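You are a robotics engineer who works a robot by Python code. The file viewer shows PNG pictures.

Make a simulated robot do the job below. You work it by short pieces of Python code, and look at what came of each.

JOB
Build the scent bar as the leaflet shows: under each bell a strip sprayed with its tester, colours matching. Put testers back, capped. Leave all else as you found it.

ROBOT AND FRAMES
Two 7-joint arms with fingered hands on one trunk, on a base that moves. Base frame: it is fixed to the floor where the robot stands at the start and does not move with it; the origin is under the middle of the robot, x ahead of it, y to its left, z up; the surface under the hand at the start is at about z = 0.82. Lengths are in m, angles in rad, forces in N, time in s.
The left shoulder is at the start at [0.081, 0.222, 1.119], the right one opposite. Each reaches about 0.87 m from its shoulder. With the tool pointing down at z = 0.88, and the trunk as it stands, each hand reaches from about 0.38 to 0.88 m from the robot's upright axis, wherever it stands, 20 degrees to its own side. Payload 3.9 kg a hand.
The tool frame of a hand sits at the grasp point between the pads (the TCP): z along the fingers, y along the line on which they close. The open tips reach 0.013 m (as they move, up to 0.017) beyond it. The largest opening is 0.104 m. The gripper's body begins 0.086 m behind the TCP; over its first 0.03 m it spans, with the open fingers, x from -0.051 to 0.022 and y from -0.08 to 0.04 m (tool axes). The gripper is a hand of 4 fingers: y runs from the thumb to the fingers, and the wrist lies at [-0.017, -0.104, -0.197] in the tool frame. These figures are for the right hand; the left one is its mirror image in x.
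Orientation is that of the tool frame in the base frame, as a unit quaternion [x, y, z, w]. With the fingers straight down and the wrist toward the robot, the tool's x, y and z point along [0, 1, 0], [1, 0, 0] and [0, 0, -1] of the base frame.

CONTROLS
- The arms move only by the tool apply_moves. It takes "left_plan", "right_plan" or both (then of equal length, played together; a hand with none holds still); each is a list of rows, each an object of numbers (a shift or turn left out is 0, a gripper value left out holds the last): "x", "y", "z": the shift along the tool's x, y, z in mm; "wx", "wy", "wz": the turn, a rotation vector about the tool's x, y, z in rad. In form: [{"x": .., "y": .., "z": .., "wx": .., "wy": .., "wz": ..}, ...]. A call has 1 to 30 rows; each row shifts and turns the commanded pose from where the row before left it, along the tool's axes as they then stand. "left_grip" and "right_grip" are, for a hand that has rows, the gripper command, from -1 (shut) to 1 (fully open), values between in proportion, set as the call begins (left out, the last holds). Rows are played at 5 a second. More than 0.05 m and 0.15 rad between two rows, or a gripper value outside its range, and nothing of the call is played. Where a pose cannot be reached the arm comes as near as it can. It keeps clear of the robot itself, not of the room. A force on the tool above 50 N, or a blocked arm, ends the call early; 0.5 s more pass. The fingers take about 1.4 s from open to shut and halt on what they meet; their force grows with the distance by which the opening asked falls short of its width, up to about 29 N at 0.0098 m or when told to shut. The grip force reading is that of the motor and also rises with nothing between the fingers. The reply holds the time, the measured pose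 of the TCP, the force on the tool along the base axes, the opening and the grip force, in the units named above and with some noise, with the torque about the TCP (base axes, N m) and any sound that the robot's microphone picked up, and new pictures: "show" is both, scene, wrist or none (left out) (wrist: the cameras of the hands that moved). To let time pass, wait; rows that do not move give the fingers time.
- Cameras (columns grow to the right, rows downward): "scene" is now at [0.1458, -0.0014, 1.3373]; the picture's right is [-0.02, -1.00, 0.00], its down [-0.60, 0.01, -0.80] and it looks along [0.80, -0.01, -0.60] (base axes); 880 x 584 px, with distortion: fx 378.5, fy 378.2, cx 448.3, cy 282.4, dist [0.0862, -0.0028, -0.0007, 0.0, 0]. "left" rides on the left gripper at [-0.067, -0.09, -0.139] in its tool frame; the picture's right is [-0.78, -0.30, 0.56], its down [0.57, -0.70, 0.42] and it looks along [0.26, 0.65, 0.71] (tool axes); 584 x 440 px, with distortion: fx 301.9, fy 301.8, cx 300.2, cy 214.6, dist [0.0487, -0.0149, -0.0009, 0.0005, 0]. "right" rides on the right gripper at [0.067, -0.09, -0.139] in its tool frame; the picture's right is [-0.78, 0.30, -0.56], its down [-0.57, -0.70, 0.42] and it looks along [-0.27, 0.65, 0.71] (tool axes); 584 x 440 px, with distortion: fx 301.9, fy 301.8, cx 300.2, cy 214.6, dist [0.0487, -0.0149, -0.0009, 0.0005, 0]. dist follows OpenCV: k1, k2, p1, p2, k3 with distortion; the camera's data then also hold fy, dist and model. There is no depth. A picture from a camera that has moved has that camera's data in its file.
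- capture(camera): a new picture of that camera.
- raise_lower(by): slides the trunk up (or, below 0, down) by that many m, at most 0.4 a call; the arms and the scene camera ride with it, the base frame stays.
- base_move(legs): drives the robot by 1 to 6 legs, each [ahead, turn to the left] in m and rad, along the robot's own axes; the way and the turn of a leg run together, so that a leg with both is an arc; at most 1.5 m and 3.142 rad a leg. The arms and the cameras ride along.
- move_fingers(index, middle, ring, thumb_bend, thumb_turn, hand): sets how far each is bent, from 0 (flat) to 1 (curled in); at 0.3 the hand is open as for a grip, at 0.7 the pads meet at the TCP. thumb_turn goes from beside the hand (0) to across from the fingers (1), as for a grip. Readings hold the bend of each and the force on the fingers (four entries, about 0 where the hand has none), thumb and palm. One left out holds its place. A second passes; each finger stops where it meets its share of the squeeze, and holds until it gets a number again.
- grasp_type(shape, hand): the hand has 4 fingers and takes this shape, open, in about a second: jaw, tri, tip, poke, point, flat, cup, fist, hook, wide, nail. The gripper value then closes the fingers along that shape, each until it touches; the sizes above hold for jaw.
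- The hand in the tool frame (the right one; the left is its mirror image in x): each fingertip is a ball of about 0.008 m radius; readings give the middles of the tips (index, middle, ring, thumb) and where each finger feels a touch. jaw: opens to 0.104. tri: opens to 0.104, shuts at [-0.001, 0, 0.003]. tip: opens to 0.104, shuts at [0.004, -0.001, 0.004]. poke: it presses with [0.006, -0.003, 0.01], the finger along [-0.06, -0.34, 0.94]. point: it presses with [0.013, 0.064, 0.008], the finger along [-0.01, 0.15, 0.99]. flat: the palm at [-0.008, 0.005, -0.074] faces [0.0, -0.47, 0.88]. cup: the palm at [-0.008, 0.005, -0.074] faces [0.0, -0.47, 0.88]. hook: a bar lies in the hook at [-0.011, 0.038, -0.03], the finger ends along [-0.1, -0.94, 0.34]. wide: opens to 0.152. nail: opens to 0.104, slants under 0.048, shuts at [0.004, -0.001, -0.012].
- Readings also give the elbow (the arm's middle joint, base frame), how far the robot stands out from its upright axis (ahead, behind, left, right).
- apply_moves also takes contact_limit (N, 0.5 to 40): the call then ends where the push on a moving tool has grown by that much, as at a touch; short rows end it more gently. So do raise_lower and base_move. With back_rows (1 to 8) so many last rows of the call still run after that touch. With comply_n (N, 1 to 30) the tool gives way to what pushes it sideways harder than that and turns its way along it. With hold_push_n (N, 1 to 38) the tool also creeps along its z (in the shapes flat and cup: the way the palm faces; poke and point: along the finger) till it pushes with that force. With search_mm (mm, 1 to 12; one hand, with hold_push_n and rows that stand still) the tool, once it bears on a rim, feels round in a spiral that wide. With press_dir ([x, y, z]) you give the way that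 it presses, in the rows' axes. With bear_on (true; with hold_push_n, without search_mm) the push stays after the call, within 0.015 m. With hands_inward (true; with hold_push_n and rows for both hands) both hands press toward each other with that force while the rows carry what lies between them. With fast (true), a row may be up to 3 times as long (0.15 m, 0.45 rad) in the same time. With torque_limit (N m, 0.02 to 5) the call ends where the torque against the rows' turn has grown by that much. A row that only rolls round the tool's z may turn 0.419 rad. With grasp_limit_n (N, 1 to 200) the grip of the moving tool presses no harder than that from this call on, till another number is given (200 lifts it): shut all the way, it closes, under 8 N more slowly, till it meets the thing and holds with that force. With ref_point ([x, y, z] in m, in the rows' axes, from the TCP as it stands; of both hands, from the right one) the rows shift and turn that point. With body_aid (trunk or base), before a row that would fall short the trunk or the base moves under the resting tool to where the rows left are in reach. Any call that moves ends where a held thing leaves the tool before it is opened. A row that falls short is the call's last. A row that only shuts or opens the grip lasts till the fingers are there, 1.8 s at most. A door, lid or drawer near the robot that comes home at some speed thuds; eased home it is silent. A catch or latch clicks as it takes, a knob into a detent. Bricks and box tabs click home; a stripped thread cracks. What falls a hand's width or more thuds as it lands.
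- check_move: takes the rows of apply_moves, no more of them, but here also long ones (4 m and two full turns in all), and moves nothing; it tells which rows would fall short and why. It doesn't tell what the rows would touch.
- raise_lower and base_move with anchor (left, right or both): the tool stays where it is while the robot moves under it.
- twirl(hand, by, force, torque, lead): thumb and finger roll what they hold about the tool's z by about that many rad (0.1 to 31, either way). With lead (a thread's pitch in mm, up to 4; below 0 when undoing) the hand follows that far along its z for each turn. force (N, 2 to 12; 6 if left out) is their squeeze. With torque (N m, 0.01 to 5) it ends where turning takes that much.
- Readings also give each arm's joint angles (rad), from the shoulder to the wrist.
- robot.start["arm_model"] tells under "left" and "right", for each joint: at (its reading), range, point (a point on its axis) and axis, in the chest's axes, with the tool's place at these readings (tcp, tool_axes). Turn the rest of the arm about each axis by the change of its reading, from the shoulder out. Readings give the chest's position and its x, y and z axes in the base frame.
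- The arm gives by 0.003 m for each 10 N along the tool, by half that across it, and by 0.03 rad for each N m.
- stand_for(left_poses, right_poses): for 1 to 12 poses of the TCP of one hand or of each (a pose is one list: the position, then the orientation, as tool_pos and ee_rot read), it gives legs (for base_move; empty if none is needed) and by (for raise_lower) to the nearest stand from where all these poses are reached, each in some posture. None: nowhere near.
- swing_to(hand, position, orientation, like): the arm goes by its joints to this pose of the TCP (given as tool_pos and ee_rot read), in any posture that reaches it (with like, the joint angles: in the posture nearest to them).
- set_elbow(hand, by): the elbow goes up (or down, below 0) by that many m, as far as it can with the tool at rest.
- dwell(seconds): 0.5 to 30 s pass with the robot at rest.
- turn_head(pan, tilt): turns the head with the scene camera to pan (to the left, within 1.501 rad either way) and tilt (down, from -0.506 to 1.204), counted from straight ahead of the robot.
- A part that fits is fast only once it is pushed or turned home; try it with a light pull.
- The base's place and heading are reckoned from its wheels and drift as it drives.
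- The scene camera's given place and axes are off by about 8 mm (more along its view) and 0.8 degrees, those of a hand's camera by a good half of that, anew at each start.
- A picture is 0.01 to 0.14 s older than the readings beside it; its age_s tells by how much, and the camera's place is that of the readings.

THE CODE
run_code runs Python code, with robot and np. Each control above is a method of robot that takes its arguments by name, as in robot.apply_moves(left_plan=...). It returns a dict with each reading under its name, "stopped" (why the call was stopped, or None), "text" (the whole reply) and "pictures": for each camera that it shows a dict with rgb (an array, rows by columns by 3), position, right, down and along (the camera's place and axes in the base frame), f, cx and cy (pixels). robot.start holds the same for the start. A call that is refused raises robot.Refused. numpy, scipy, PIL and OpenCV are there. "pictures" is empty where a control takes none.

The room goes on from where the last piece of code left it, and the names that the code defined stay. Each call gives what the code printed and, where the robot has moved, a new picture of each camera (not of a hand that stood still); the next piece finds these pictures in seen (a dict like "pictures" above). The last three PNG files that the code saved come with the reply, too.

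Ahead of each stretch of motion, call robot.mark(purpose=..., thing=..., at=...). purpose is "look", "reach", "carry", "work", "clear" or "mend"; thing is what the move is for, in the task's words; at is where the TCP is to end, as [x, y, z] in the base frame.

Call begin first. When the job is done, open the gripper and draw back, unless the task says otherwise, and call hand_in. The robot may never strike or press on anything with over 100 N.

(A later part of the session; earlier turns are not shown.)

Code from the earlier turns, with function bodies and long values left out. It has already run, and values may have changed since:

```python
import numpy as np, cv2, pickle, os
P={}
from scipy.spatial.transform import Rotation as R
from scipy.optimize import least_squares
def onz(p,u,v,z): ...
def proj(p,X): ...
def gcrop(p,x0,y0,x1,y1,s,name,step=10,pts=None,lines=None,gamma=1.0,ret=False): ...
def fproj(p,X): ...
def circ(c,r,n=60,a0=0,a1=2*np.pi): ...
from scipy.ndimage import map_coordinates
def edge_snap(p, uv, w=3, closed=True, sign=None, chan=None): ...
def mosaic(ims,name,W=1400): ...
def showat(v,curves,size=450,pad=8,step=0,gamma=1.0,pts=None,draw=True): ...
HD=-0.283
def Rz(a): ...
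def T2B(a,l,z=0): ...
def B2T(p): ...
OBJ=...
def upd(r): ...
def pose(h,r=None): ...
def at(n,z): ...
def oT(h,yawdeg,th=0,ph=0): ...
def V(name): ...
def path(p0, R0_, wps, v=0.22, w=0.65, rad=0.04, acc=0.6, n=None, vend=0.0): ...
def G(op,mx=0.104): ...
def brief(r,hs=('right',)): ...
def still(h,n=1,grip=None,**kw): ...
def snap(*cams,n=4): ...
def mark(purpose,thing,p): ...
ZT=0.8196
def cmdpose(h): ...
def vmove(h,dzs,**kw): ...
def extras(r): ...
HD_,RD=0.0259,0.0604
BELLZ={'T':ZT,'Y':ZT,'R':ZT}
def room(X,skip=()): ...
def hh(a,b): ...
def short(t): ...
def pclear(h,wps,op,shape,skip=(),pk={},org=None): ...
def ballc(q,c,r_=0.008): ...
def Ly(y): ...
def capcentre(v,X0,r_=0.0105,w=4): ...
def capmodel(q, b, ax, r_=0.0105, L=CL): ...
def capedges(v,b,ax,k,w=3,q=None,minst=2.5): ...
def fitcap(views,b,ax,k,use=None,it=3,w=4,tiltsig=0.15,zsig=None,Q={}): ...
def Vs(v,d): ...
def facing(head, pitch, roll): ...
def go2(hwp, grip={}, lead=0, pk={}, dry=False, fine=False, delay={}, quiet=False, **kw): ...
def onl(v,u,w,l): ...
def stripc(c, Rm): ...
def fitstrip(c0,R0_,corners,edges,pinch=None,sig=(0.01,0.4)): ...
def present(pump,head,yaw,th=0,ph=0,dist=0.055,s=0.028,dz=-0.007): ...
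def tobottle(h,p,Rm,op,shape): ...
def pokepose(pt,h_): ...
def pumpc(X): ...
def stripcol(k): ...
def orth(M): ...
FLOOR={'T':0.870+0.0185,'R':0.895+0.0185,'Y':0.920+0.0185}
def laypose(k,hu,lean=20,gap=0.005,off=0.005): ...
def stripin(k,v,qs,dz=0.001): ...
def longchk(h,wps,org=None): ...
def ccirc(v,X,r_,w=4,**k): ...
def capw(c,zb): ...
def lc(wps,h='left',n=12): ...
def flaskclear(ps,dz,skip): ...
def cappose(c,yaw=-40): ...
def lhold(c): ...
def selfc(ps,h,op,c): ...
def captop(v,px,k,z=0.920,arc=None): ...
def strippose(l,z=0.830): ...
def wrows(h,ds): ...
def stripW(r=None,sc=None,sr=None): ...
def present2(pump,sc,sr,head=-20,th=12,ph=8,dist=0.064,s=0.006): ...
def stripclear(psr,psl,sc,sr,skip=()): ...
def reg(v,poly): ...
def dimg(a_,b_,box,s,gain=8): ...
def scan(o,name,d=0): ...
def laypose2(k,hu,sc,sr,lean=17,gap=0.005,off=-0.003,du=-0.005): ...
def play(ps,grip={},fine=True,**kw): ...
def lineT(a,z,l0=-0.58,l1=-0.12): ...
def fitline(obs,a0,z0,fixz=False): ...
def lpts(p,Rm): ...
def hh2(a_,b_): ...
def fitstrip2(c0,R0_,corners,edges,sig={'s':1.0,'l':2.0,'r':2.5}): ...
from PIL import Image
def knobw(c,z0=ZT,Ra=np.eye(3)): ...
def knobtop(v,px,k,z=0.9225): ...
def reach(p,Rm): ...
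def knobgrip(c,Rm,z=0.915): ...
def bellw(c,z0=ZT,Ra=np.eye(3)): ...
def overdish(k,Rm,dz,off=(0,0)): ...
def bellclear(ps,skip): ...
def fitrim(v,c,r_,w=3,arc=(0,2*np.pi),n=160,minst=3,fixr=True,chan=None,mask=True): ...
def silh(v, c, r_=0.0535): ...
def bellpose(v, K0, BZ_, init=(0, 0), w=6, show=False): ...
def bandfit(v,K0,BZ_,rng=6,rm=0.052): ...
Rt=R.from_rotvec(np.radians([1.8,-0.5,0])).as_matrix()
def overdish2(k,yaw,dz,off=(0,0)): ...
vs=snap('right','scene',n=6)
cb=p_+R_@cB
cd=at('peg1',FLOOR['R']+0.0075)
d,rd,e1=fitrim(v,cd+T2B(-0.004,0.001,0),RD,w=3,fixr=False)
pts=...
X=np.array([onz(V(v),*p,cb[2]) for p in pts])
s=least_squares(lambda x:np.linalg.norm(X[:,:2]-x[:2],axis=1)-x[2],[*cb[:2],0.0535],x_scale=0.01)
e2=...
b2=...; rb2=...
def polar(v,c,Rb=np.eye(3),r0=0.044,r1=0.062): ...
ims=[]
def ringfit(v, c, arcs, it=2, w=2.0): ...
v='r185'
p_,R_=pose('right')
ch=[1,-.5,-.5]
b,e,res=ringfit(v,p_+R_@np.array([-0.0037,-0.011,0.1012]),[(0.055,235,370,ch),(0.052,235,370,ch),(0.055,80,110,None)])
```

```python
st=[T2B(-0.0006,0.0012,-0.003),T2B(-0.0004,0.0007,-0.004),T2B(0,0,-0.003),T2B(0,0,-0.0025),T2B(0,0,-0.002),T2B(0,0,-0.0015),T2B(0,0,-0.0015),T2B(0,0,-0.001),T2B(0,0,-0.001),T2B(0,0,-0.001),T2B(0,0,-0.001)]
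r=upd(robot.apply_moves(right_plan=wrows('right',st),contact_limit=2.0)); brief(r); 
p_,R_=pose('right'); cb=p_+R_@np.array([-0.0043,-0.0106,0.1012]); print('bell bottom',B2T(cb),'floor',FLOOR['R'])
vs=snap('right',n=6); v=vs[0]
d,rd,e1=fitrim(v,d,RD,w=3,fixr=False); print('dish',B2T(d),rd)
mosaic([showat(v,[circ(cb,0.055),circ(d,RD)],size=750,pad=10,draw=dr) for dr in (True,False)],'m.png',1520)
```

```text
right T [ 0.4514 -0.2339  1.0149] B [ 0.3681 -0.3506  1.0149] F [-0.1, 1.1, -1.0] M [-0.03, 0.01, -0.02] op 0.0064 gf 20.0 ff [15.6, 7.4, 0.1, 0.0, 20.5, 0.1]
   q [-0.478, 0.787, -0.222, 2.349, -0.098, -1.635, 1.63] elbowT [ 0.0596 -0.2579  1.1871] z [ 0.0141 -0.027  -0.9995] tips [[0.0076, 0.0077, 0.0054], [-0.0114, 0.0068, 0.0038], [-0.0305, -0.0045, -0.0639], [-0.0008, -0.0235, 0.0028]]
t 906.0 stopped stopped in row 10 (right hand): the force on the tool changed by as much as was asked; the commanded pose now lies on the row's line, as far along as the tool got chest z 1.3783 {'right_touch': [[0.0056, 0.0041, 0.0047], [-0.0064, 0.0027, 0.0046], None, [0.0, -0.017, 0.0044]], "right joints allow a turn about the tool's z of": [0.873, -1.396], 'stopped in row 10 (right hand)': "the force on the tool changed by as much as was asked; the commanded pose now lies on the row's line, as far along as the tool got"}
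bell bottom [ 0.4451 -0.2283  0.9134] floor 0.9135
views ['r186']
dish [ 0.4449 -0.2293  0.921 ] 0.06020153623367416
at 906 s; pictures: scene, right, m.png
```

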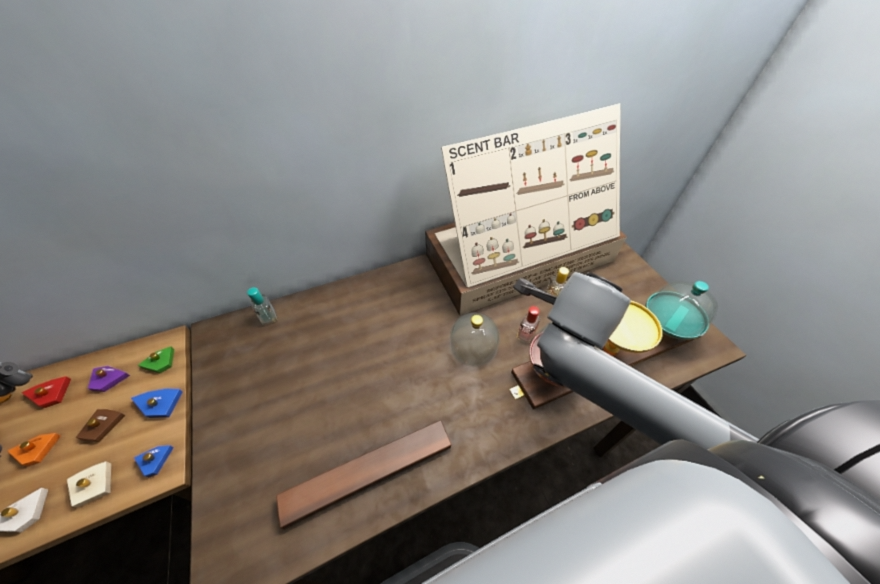

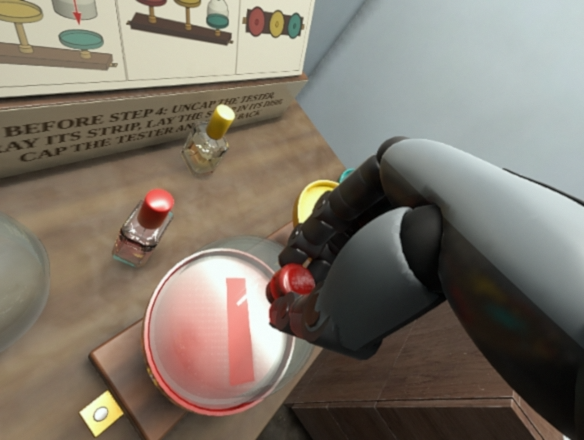

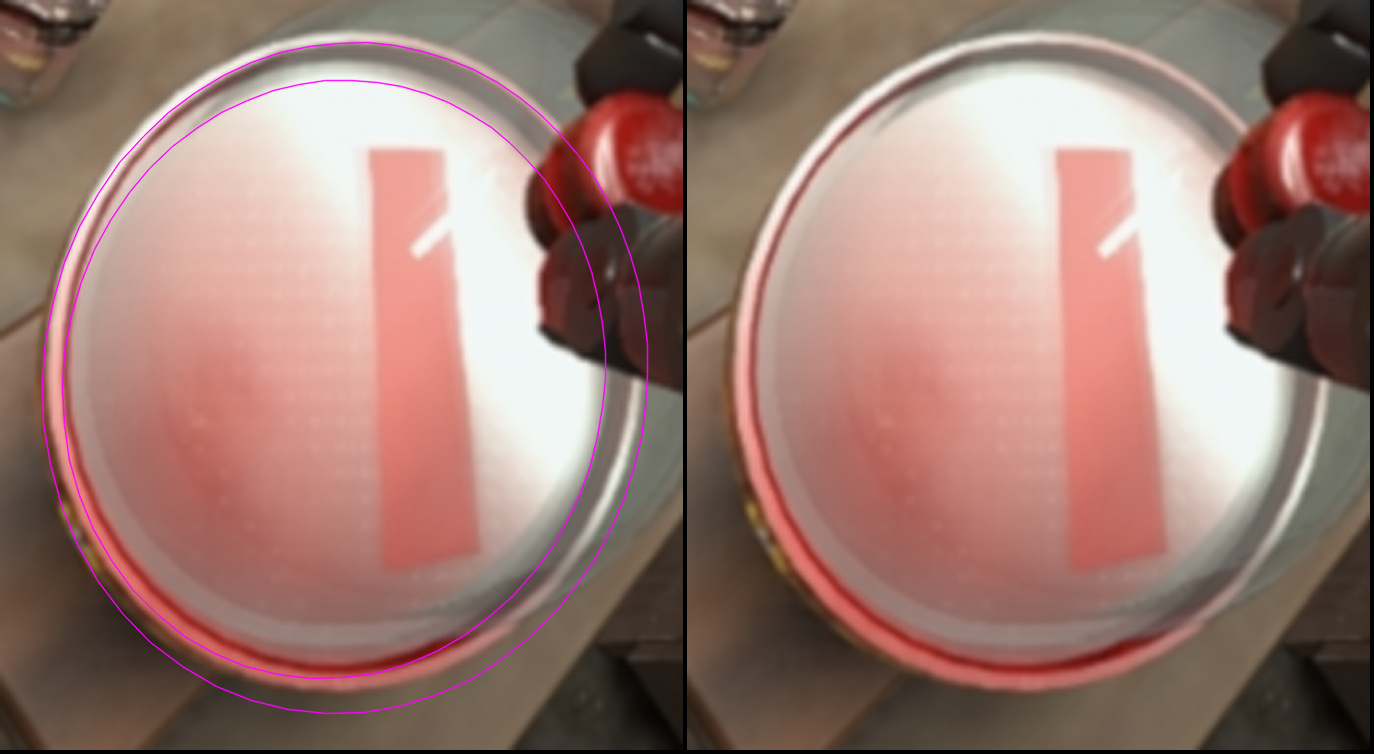

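```python
v2=snap('right',n=6)[0]
def topview(v,c,z,half=0.085,s=4000):
    n=int(2*half*s); g=(np.arange(n)-n/2)/s
    A,L=np.meshgrid(-g,-g,indexing='ij'); X=np.r_[c[:2],0]+np.stack([A.ravel(),L.ravel(),np.full(n*n,z)],1)@Rz(HD).T
    u=proj(V(v),X) if False else fproj(V(v),X)
    im=cv2.remap(P[v]['rgb'].astype(np.float32),u[:,0].reshape(n,n).astype(np.float32),u[:,1].reshape(n,n).astype(np.float32),cv2.INTER_CUBIC)
    im=np.ascontiguousarray(np.clip(im,0,255).astype(np.uint8))
    for r_ in (RD,): cv2.circle(im,(n//2,n//2),int(r_*s),(0,0,255),1)
    cv2.drawMarker(im,(n//2,n//2),(0,0,255),0,14,1)
    return im
cD=T2B(0.4457,-0.2293,0)
mosaic([topview(v,cD,z) for z in (0.921,0.914) for v in ('r185','r186')],'m.png',1400)
for v in ('r185','r186',v2): print(v,B2T(V(v)['position']),V(v)['along'],P[v].get('age_s'))
```

```text
views ['r187']
r185 [ 0.4683 -0.1255  1.1706] [-0.1528 -0.7016 -0.696 ] 0.033
r186 [ 0.4696 -0.1253  1.1513] [-0.1522 -0.7021 -0.6956] 0.044
r187 [ 0.4696 -0.1253  1.1513] [-0.1522 -0.7021 -0.6956] 0.044
at 906 s; pictures: m.png
```

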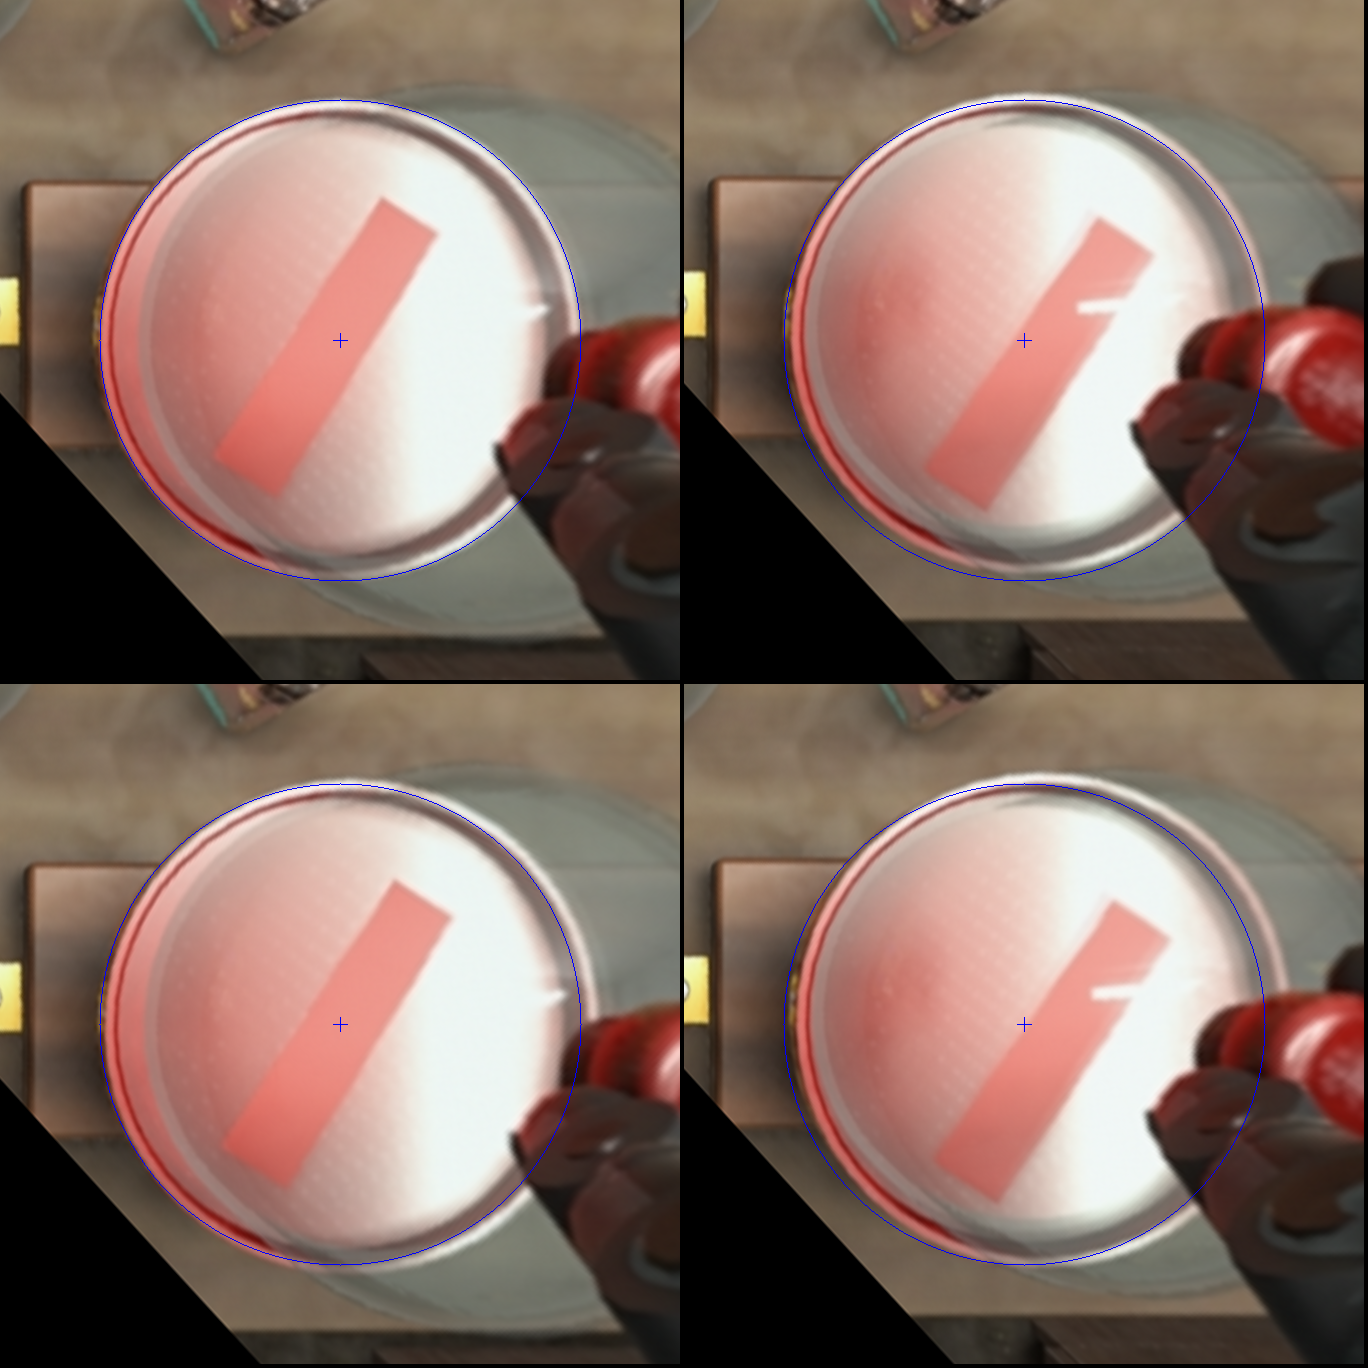

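```python
OBJ['bellR']=OBJ['peg1'].copy(); BELLZ['R']=FLOOR['R']
vsn=snap('scene')[0]
q=knobtop(vsn,(477,319),'Y'); print(B2T(q[:3]),q[3])
cY=T2B(0.5865,-0.1172,0)
pS,RS=cmdpose('right'); print(B2T(pS),B2T(pose('right')[0]))
pk=dict(v=0.14,w=0.5,rad=0.018,acc=0.25)
for yw in (-65,-45,-30):
    Rk=oT('right',yw,0); g=knobgrip(cY,Rk)
    w=[(pS+[0,0,0.042],RS),(g+T2B(-0.03,-0.025,0.115),Rk),(g+[0,0,0.035],Rk),(g,Rk)]
    print(yw,longchk('right',w),pclear('right',w,0.052,'tri',pk=pk))
mosaic([topview(v,cD,0.914) for v in ('r186',v2)],'m.png',1400)
```

```text
views ['s188']
[ 0.5866 -0.1173  0.9225] 0.01139111413589513
[ 0.4513 -0.2337  1.014 ] [ 0.4514 -0.2339  1.0149]
-65 every row is in reach [('bellR', 9), ('bellY', 10), ('box', 53), ('leaf', 58)]
-45 every row is in reach [('bellR', 9), ('bellY', 10), ('box', 45), ('leaf', 50)]
-30 every row is in reach [('bellR', 9), ('bellY', 10), ('box', 41), ('leaf', 47)]
at 906 s; pictures: scene, m.png
```

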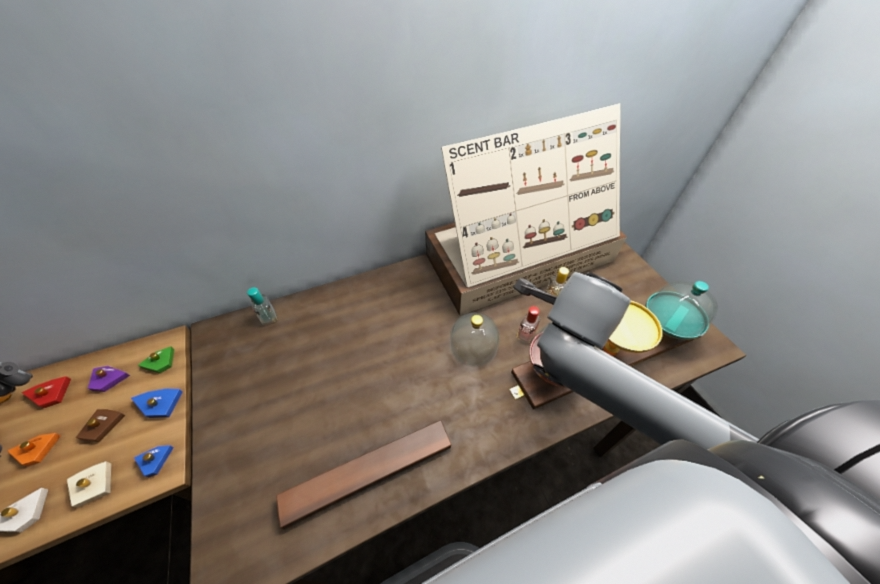

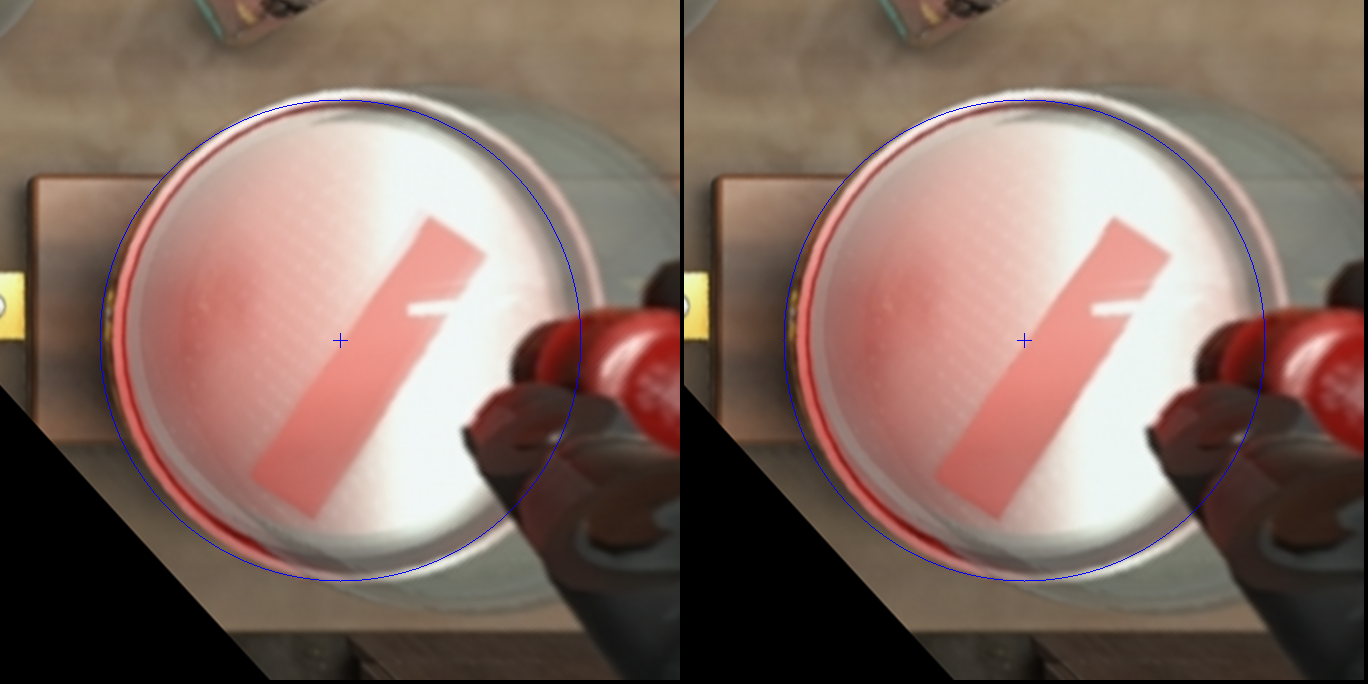

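```python
Rk=oT('right',-55,0); g=knobgrip(cY,Rk,z=0.9142); OBJ['bellY']=cY[:2].copy()
w=[(pS+[0,0,0.042],RS),(g+T2B(-0.03,-0.025,0.115),Rk),(g+[0,0,0.035],Rk),(g,Rk)]
mark('reach','yellow bell',g)
r=go2({'right':w},grip={'right':G(0.052)},lead=4,pk=pk); extras(r)
vs=snap('right','scene'); print('err',B2T(pose('right')[0]-g))
q=knobtop(vs[0],(299,277),'Y'); p_,R_=pose('right'); print(B2T(q[:3]),q[3],'tool',R_.T@(q[:3]-p_))
```

```text
19 rows
right T [ 0.5881 -0.1176  0.9198] B [ 0.5319 -0.2772  0.9198] F [0.0, 0.3, 0.0] M [-0.03, -0.01, -0.03] op 0.0516 gf 0.1 ff [0.1, 0.1, 0.1, 0.0, 0.1, 0.0]
   q [0.082, 0.606, -0.646, 1.801, -0.117, -1.555, 1.688] elbowT [ 0.2133 -0.2116  1.1348] z [-0.0033 -0.0046 -1.    ] tips [[0.0103, 0.0331, 0.0038], [-0.0108, 0.0343, 0.0038], [-0.0298, -0.0063, -0.0542], [-0.0006, -0.0351, 0.003]]
t 911.9 stopped None chest z 1.378 {"right joints allow a turn about the tool's z of": [1.396, -1.745]}
[]
views ['r189', 's189']
err [0.0001 0.0009 0.0016]
[ 0.5838 -0.1172  0.9225] 0.011051478433692898 tool [-0.0033 -0.0028 -0.0027]
at 912 s; pictures: scene, right
```

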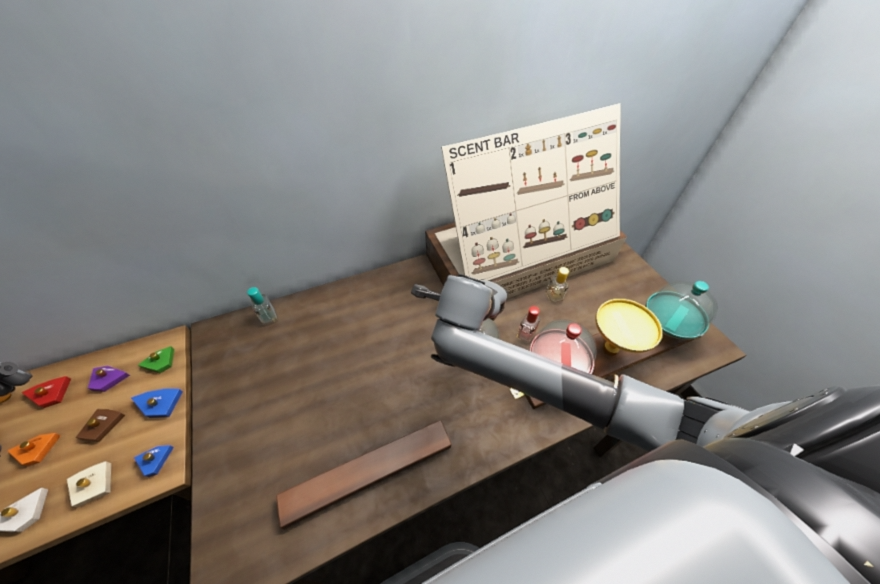

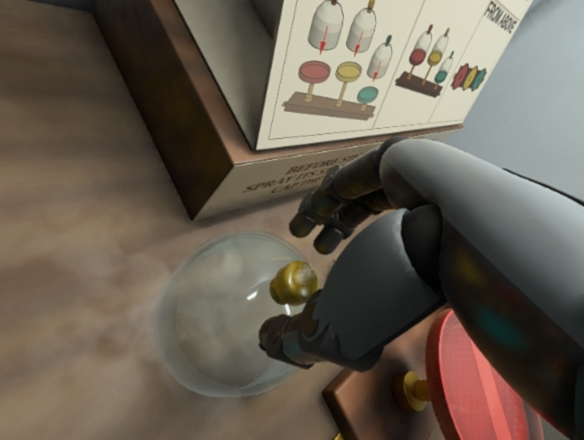

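```python
v3=snap('scene',n=10)[0]
ims=[topview(v3,at('peg2',0),0.939,half=0.075),topview('s184',at('peg2',0),0.939,half=0.075),topview('s166',at('peg2',0),0.939,half=0.075)]
def enh(im):
    b=im[:,:,2].astype(np.float32); b=np.clip((b-cv2.GaussianBlur(b,(0,0),40))*3+128,0,255).astype(np.uint8); return np.dstack([b]*3)
mosaic(ims+[enh(i) for i in ims]+[gcrop(V(v3),515,265,730,400,4.2,None,0,ret=True),gcrop(V('r189'),380,290,584,440,3.6,None,0,ret=True)],'m.png',1830)
```

```text
views ['s190']
at 912 s; pictures: m.png
```

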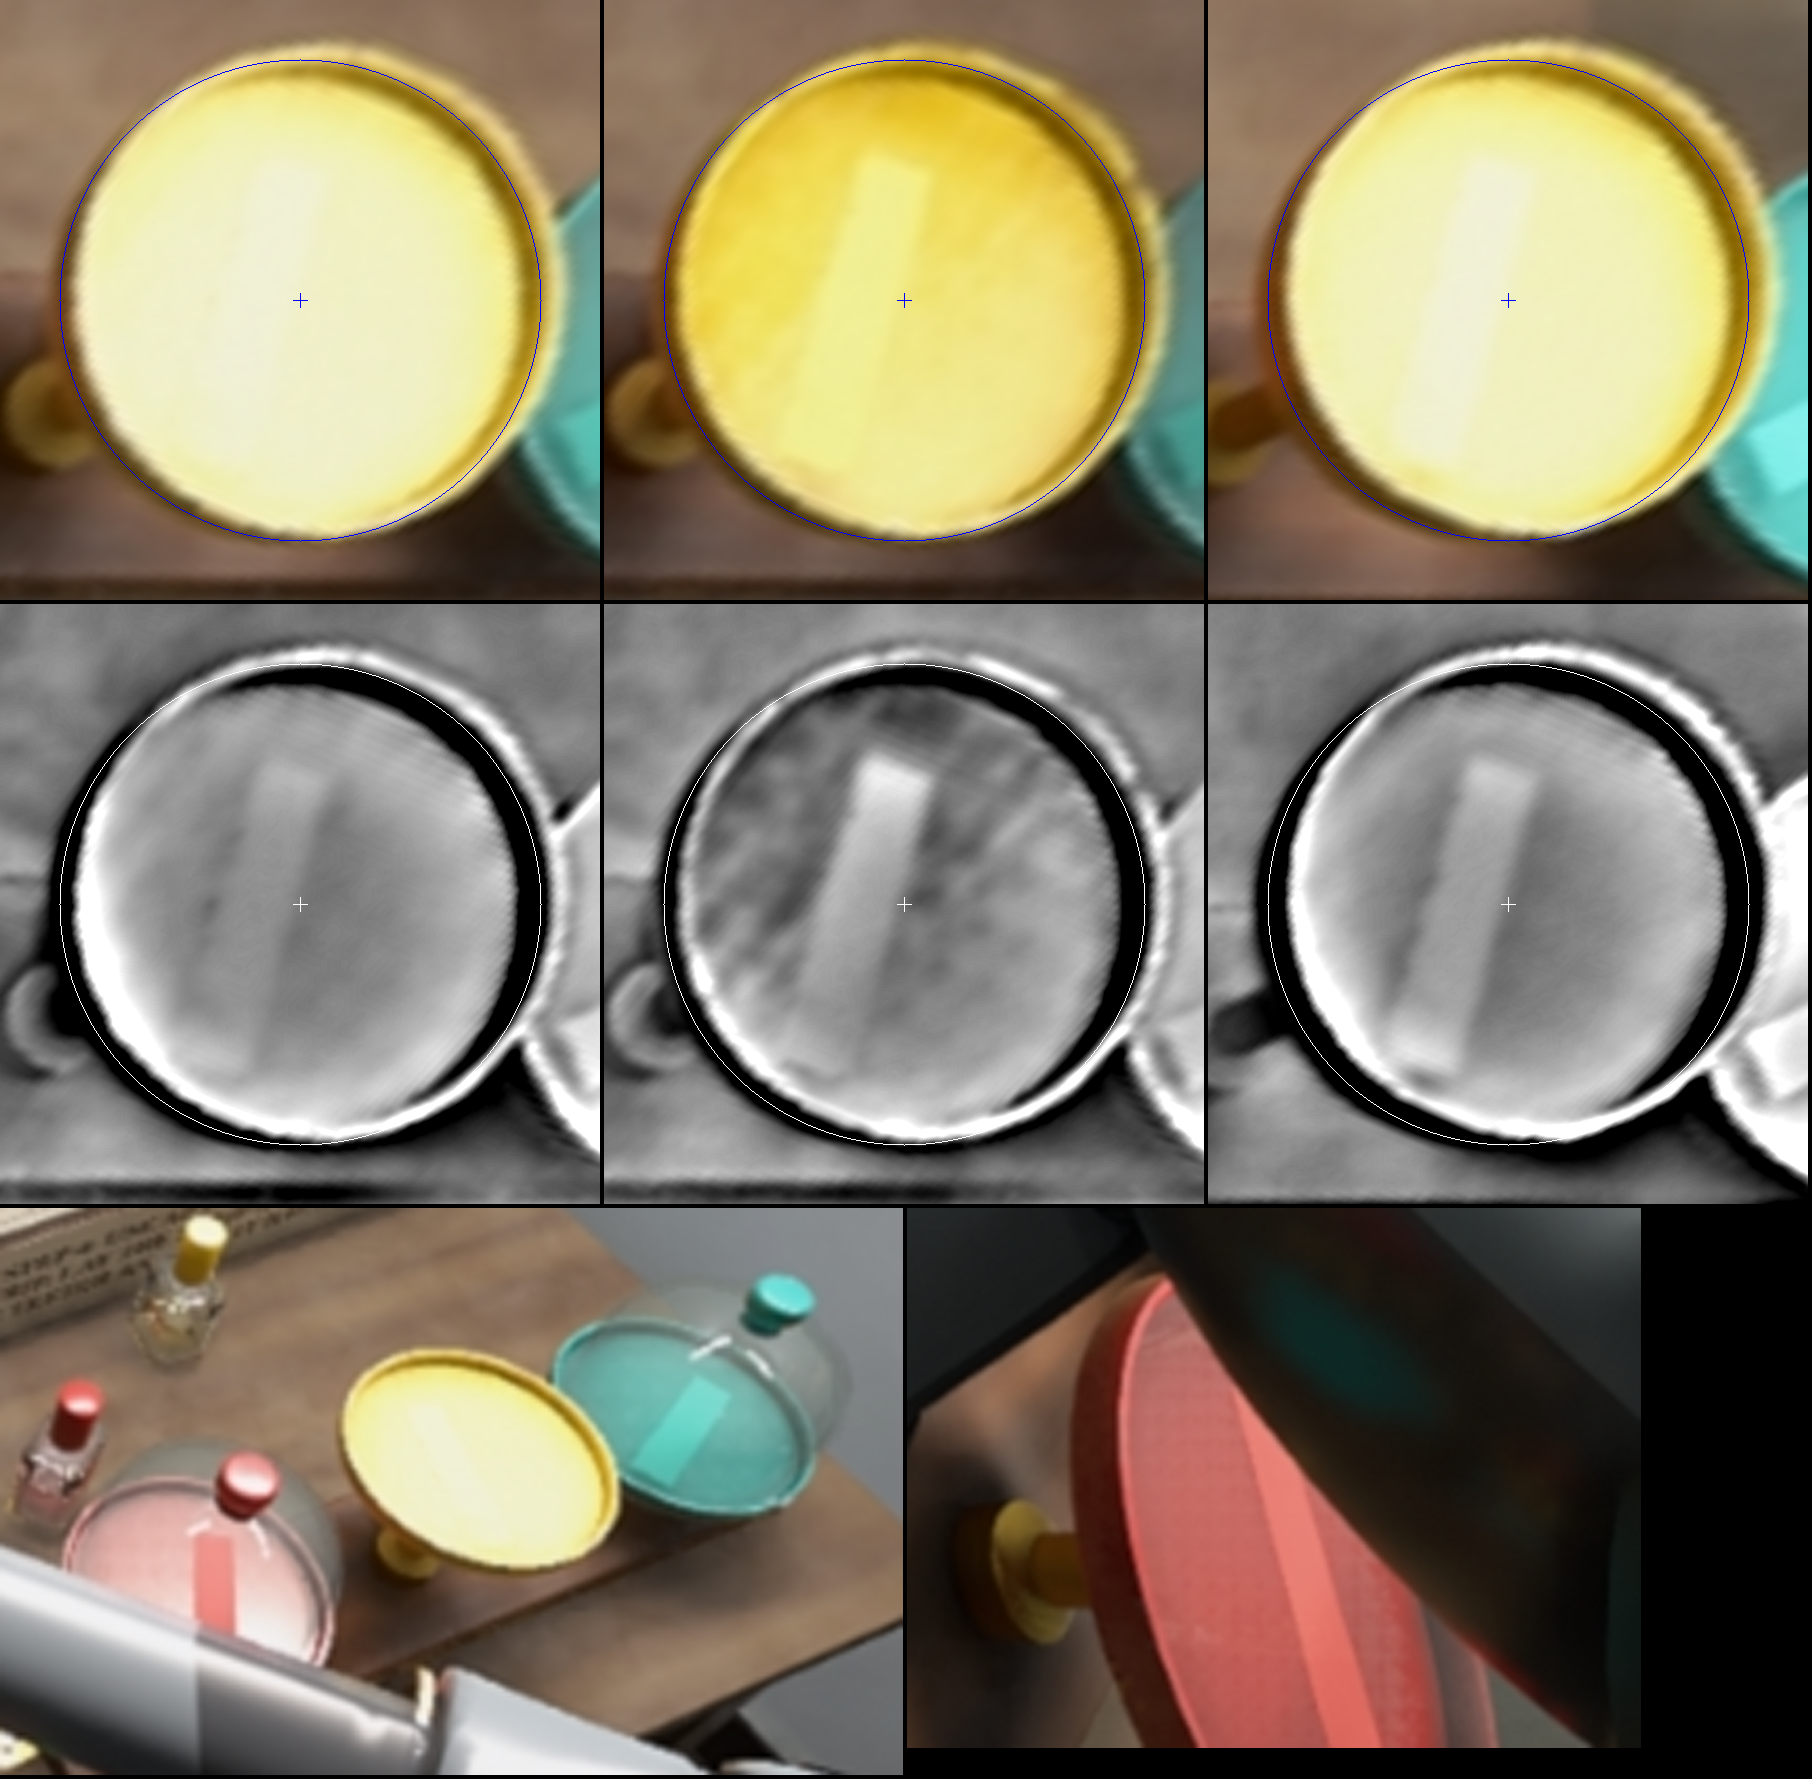

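```python
r=still('right',10,grip=-1,grasp_limit_n=20)
ref=snap('right'); pG,RG=pose('right'); BZ=pG[2]-ZT
ff=r['right_finger forces']; assert ff[4]>10 and ff[0]>3 and ff[1]>3
mark('carry','yellow bell',at('peg2',FLOOR['Y']+BZ))
r=vmove('right',[1.5,3,5,7,7,5,2])
v1=snap('right',n=6)[0]
a=V(ref[0])['rgb'][215:415,135:335].astype(np.uint8); b=V(v1)['rgb'][215:415,135:335].astype(np.uint8)
mosaic([cv2.resize(x,None,fx=3,fy=3,interpolation=cv2.INTER_CUBIC) for x in (a,b)],'m.png',1300)
ims=[]
for v in (ref[0],v1):
    p_,R_=pose('right',P[v]['state']); ims.append(polar(v,p_+R_@np.array([-0.004,-0.005,BZ]),R_))
Image.fromarray(np.vstack(ims)).save('m2.png')
```

```text
right T [ 0.588  -0.1177  0.9201] B [ 0.5317 -0.2772  0.9201] F [0.0, 1.4, 0.4] M [0.0, -0.05, 0.03] op 0.0108 gf 20.3 ff [10.0, 7.9, 0.0, 0.1, 18.1, 0.0]
   q [0.08, 0.606, -0.646, 1.803, -0.119, -1.553, 1.688] elbowT [ 0.2133 -0.2116  1.1348] z [-0.0016 -0.0023 -1.    ] tips [[0.0083, 0.0096, 0.0036], [-0.0109, 0.0092, 0.0042], [-0.0304, -0.0051, -0.0648], [0.0004, -0.0217, 0.0034]]
t 915.6 stopped None chest z 1.3788 {'left_mean force': [-0.11, -0.1, -0.01], 'right_mean force': [-0.2, 0.12, 0.21], 'right_touch': [[0.006, 0.0053, 0.0043], [-0.0084, 0.0052, 0.0044], None, [0.0008, -0.016, 0.0041]], "right joints allow a turn about the tool's z of": [1.396, -1.745]}
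views ['r191']
right T [ 0.5879 -0.119   0.9481] B [ 0.5313 -0.2784  0.9481] F [-0.4, -0.7, -1.8] M [-0.04, -0.03, -0.02] op 0.0099 gf 20.1 ff [10.8, 8.8, 0.0, 0.0, 18.7, 0.0]
   q [0.08, 0.616, -0.611, 1.881, -0.101, -1.625, 1.649] elbowT [ 0.2109 -0.2138  1.1368] z [-0.0016 -0.0023 -1.    ] tips [[0.0075, 0.011, 0.0038], [-0.0109, 0.0092, 0.0042], [-0.0304, -0.0051, -0.0648], [0.0004, -0.0217, 0.0034]]
t 917.3 stopped None chest z 1.3788 {'right_touch': [[0.0051, 0.0063, 0.0052], [-0.0076, 0.0047, 0.0044], None, [0.0019, -0.0152, 0.0037]], "right joints allow a turn about the tool's z of": [1.047, -1.745]}
views ['r192']
at 917 s; pictures: scene, right, m.png, m2.png
```

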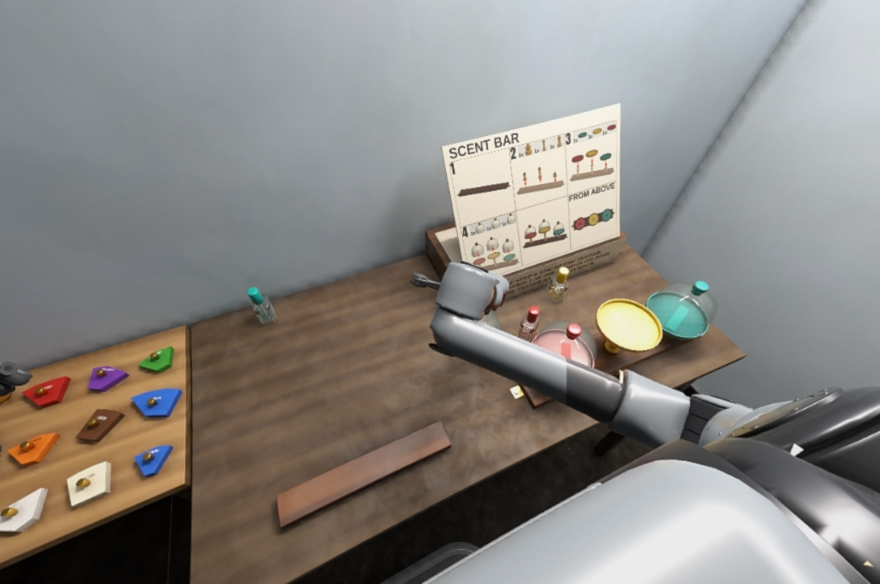

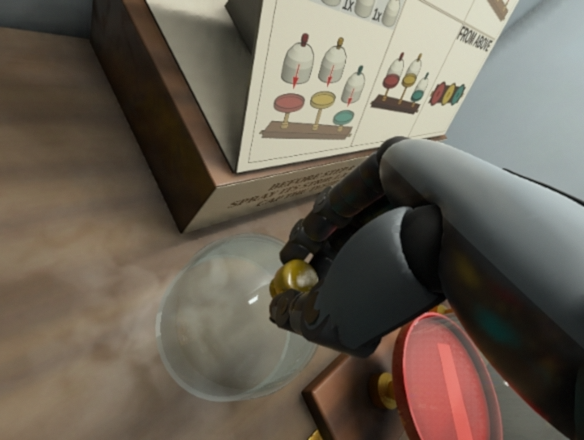

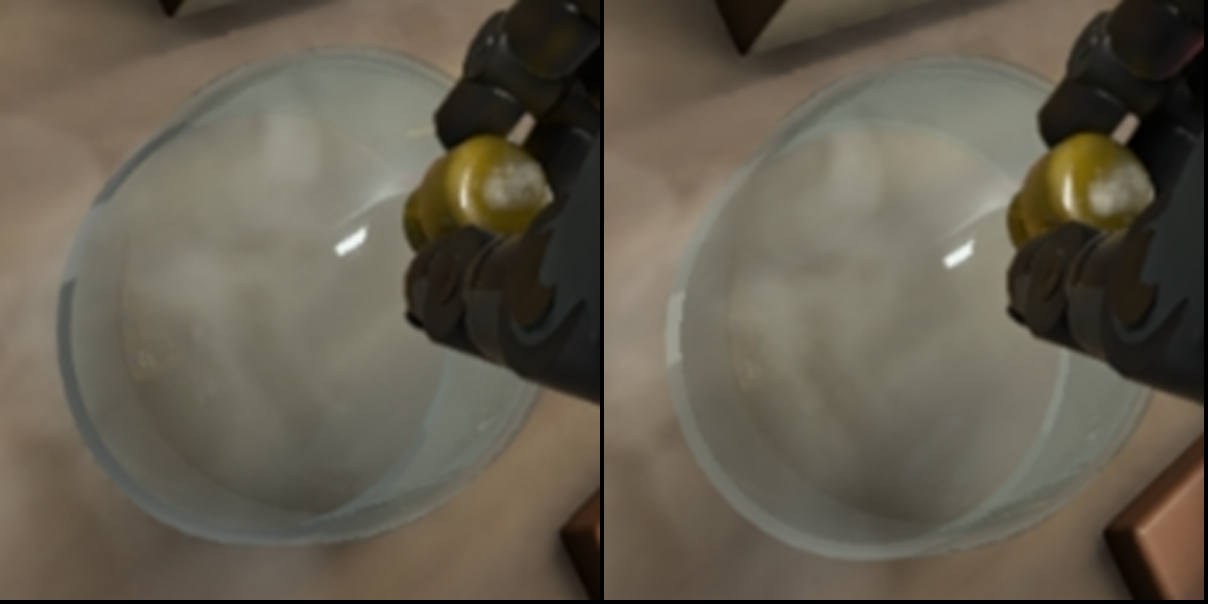

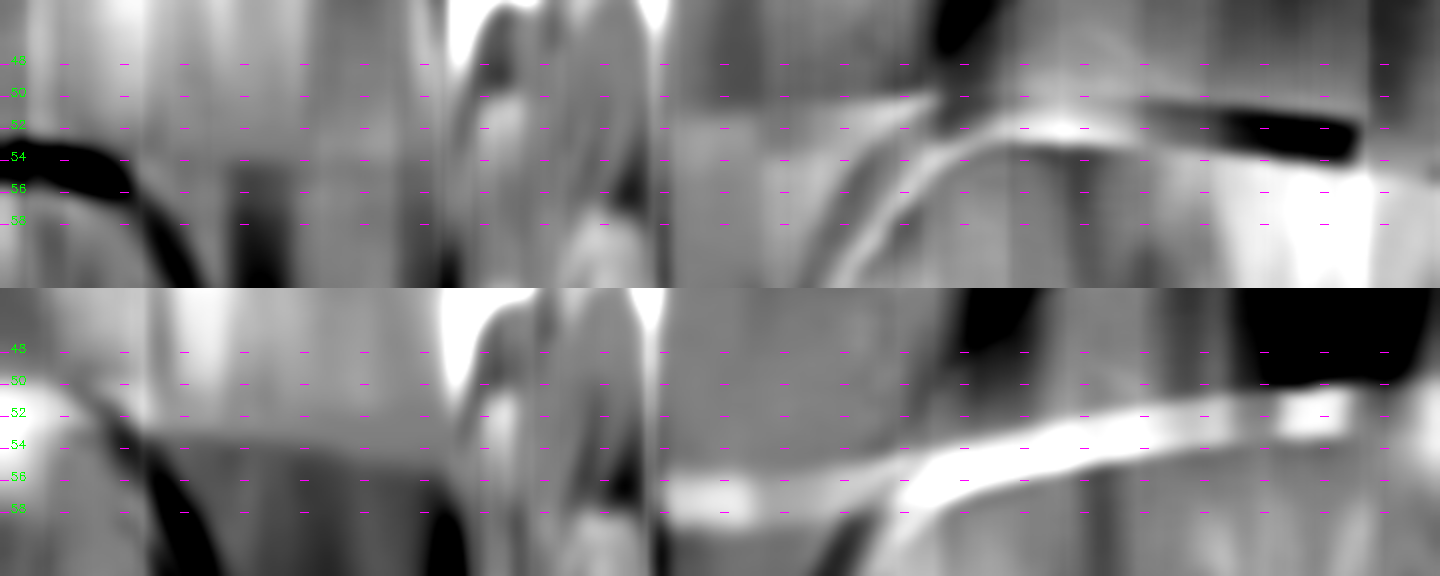

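```python
def tiltfit(v,piv,t0,BZ_,arcs,free='t',w=2.0):
    p_,R_=pose('right',P[v]['state']); q=V(v)
    def arc(x,r_,a0,a1):
        t,pv=(x,piv) if free=='t' else (t0,x)
        Rb=R.from_rotvec([t[0],t[1],0]).as_matrix(); an=np.radians(np.arange(a0,a1,2.0))
        return p_+(np.r_[pv,0.004]+np.c_[r_*np.cos(an),r_*np.sin(an),0*an+BZ_-0.004]@Rb.T)@R_.T
    x=np.array(t0 if free=='t' else piv,float)
    for k in range(3):
        E=[edge_snap(P[v],fproj(q,arc(x,r_,a0,a1)),w if k==0 else 1.3,chan=ch) for r_,a0,a1,ch in arcs]
        def f(x):
            out=[]
            for (r_,a0,a1,ch),(e,st) in zip(arcs,E):
                u=fproj(q,arc(x,r_,a0,a1)); g=np.gradient(u,axis=0); nn=np.c_[g[:,1],-g[:,0]]; nn/=np.linalg.norm(nn,axis=1)[:,None]
                out.append(((e-u)*nn).sum(1)[st>1.0])
            return np.concatenate(out)
        s=least_squares(f,x,loss='cauchy',f_scale=0.4,x_scale=0.001); x=s.x
    im=showat(v,[arc(x,0.055,0,362),arc(x,0.052,0,362)],size=700,pad=10,pts=np.vstack([e[st>1.0] for e,st in E]))
    return x,np.median(abs(s.fun)),len(s.fun),im
A=[(0.055,250,385,None),(0.052,250,385,None),(0.055,55,105,None),(0.055,168,205,None),(0.052,168,205,None)]
piv,res,n,im1=tiltfit(ref[0],(-0.0032,-0.004),(0,0),BZ,A,free='p'); print(piv,res,n)
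t,res,n,im2=tiltfit(v1,piv,np.radians([1.1,-2.2]),BZ,A); print(np.degrees(t),res,n)
mosaic([im1,im2],'m.png',1450)
```

```text
[-0.0035 -0.0029] 0.11252448674097926 168
[ 1.5048 -1.8876] 0.12720559043325577 181
at 917 s; pictures: m.png
```

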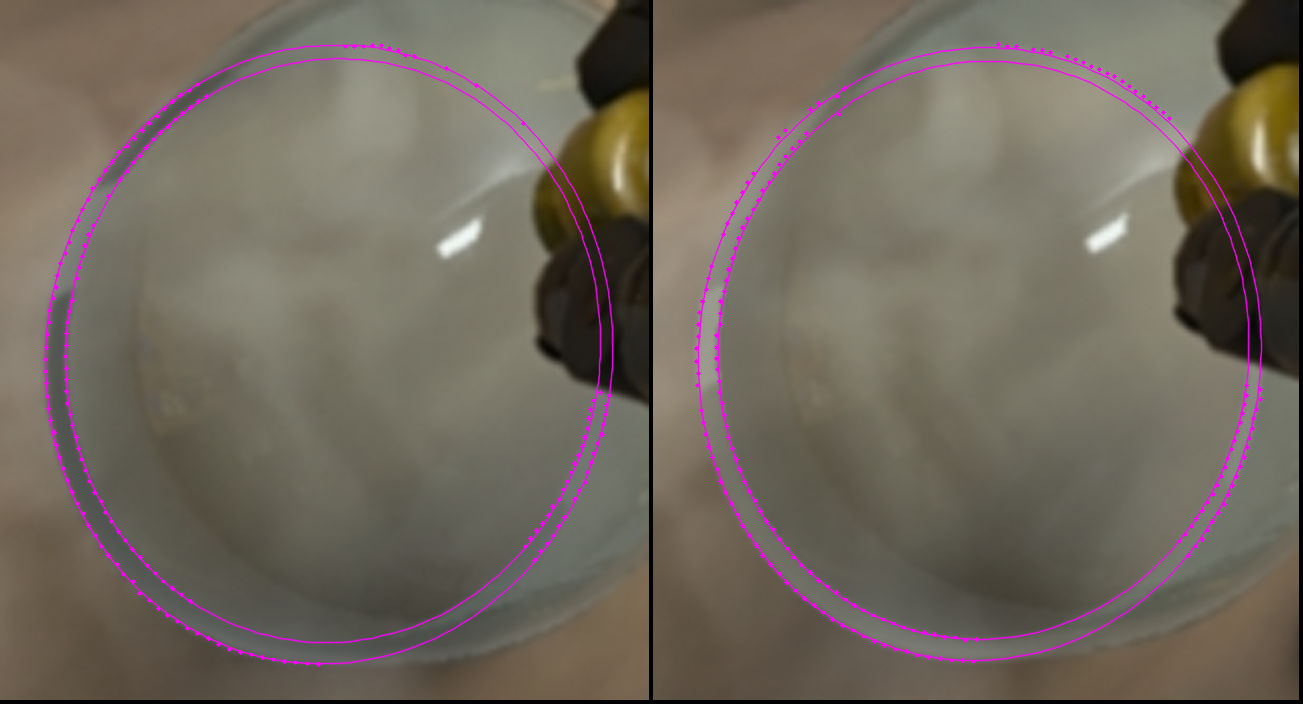

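```python
Rt=R.from_rotvec([t[0],t[1],0]).as_matrix(); cB=np.array([-0.0007,-0.0037,0.004])+Rt@[0,0,BZ-0.004]; BK=cB*[1,1,0]; print(cB)
pk=dict(v=0.17,w=0.5,rad=0.035,acc=0.25)
for yw in (-75,-60,-45):
    h,Rd=overdish2('Y',yw,0.018,off=(-0.0007,0.0007))
    w=[(T2B(0.592,-0.125,1.05),oT('right',-55,0)@Rt.T),(T2B(0.595,-0.33,1.09),None),(h+T2B(0.035,0.003,0.035),Rd),(h+[0,0,0.015],Rd),(h,Rd)]
    print(yw,longchk('right',w+[(h-[0,0,0.02],Rd)])[:120],bellclear(path(*pose('right'),w,**{**pk,'n':60}),('bellY','table')),pclear('right',w,0.012,'tri',skip=('bellY',),pk=pk))
```

```text
[-0.0039 -0.0062  0.1004]
-75 every row is in reach [('dishY', 10), ('box', 31), ('bellR', 33), ('board', 37), ('botR', 40)] [('box', 72), ('leaf', 74), ('botR', 82), ('bellR', 82)]
-60 every row is in reach [('dishY', 10), ('box', 31), ('bellR', 33), ('board', 37), ('botR', 40)] [('box', 72), ('leaf', 74), ('botR', 82), ('bellR', 82)]
-45 every row is in reach [('dishY', 10), ('box', 31), ('bellR', 33), ('board', 37), ('botR', 40)] [('box', 72), ('leaf', 74), ('botR', 82), ('bellR', 82)]
at 917 s; pictures: scene
```

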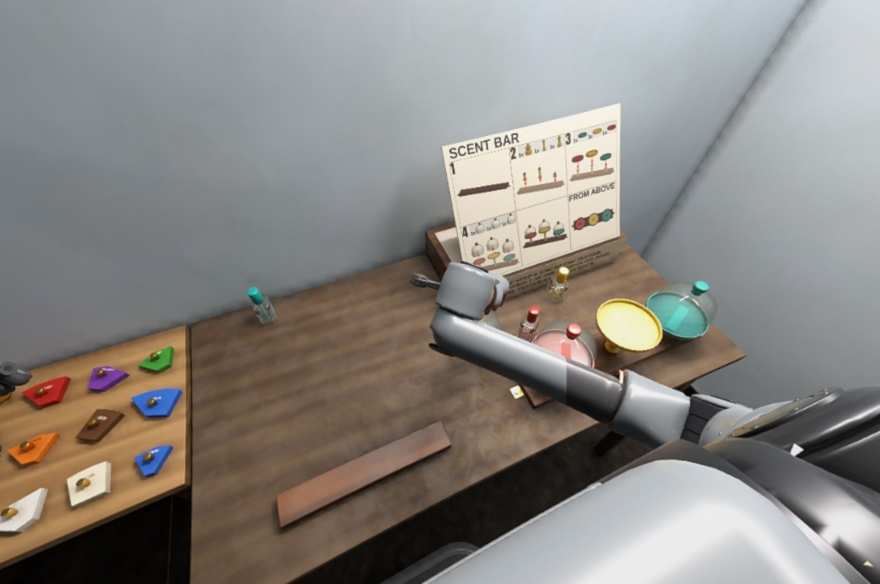

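```python
h,Rd=overdish2('Y',-55,0.018,off=(-0.0012,0.0015))
w=[(T2B(0.592,-0.125,1.05),oT('right',-55,0)@Rt.T),(T2B(0.595,-0.33,1.09),None),(h+T2B(0.035,0.003,0.035),Rd),(h+[0,0,0.015],Rd),(h,Rd)]
mark('carry','yellow bell',h-[0,0,0.018])
r=go2({'right':w},pk=pk); extras(r)
vs=snap('right','scene',n=6); v=vs[0]; print('err',B2T(pose('right')[0]-h),np.degrees(R.from_matrix(Rd.T@pose('right')[1]).as_rotvec()))
cD=at('peg2',0)
mosaic([topview(v,cD,0.946),topview(v,cD,0.9565),showat(v,[circ(at('peg2',0.946),RD)],size=680,pad=12,draw=False,step=10,gamma=1.8)],'m.png',2100)
```

```text
18 rows
right T [ 0.4508 -0.3833  1.057 ] B [ 0.3258 -0.4939  1.057 ] F [0.2, -0.8, -1.5] M [-0.02, 0.0, 0.0] op 0.01 gf 19.9 ff [12.1, 9.0, 0.0, 0.1, 19.4, 0.0]
   q [-0.618, 0.745, 0.326, 2.227, 0.276, -1.299, 1.094] elbowT [ 0.0277 -0.2569  1.2037] z [ 0.0368 -0.0142 -0.9992] tips [[0.0075, 0.0093, 0.0043], [-0.0109, 0.0092, 0.0042], [-0.0304, -0.0051, -0.0648], [0.0004, -0.0217, 0.0034]]
t 921.1 stopped None chest z 1.3782 {'right_touch': [[0.0062, 0.0054, 0.0041], [-0.0075, 0.0053, 0.0044], None, [0.0003, -0.0156, 0.0036]], "right joints allow a turn about the tool's z of": [0.873, -4.189]}
[]
views ['r193', 's193']
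err [ 0.0002 -0.0013 -0.0001] [ 0.0555 -0.152   0.0104]
at 921 s; pictures: scene, right
```

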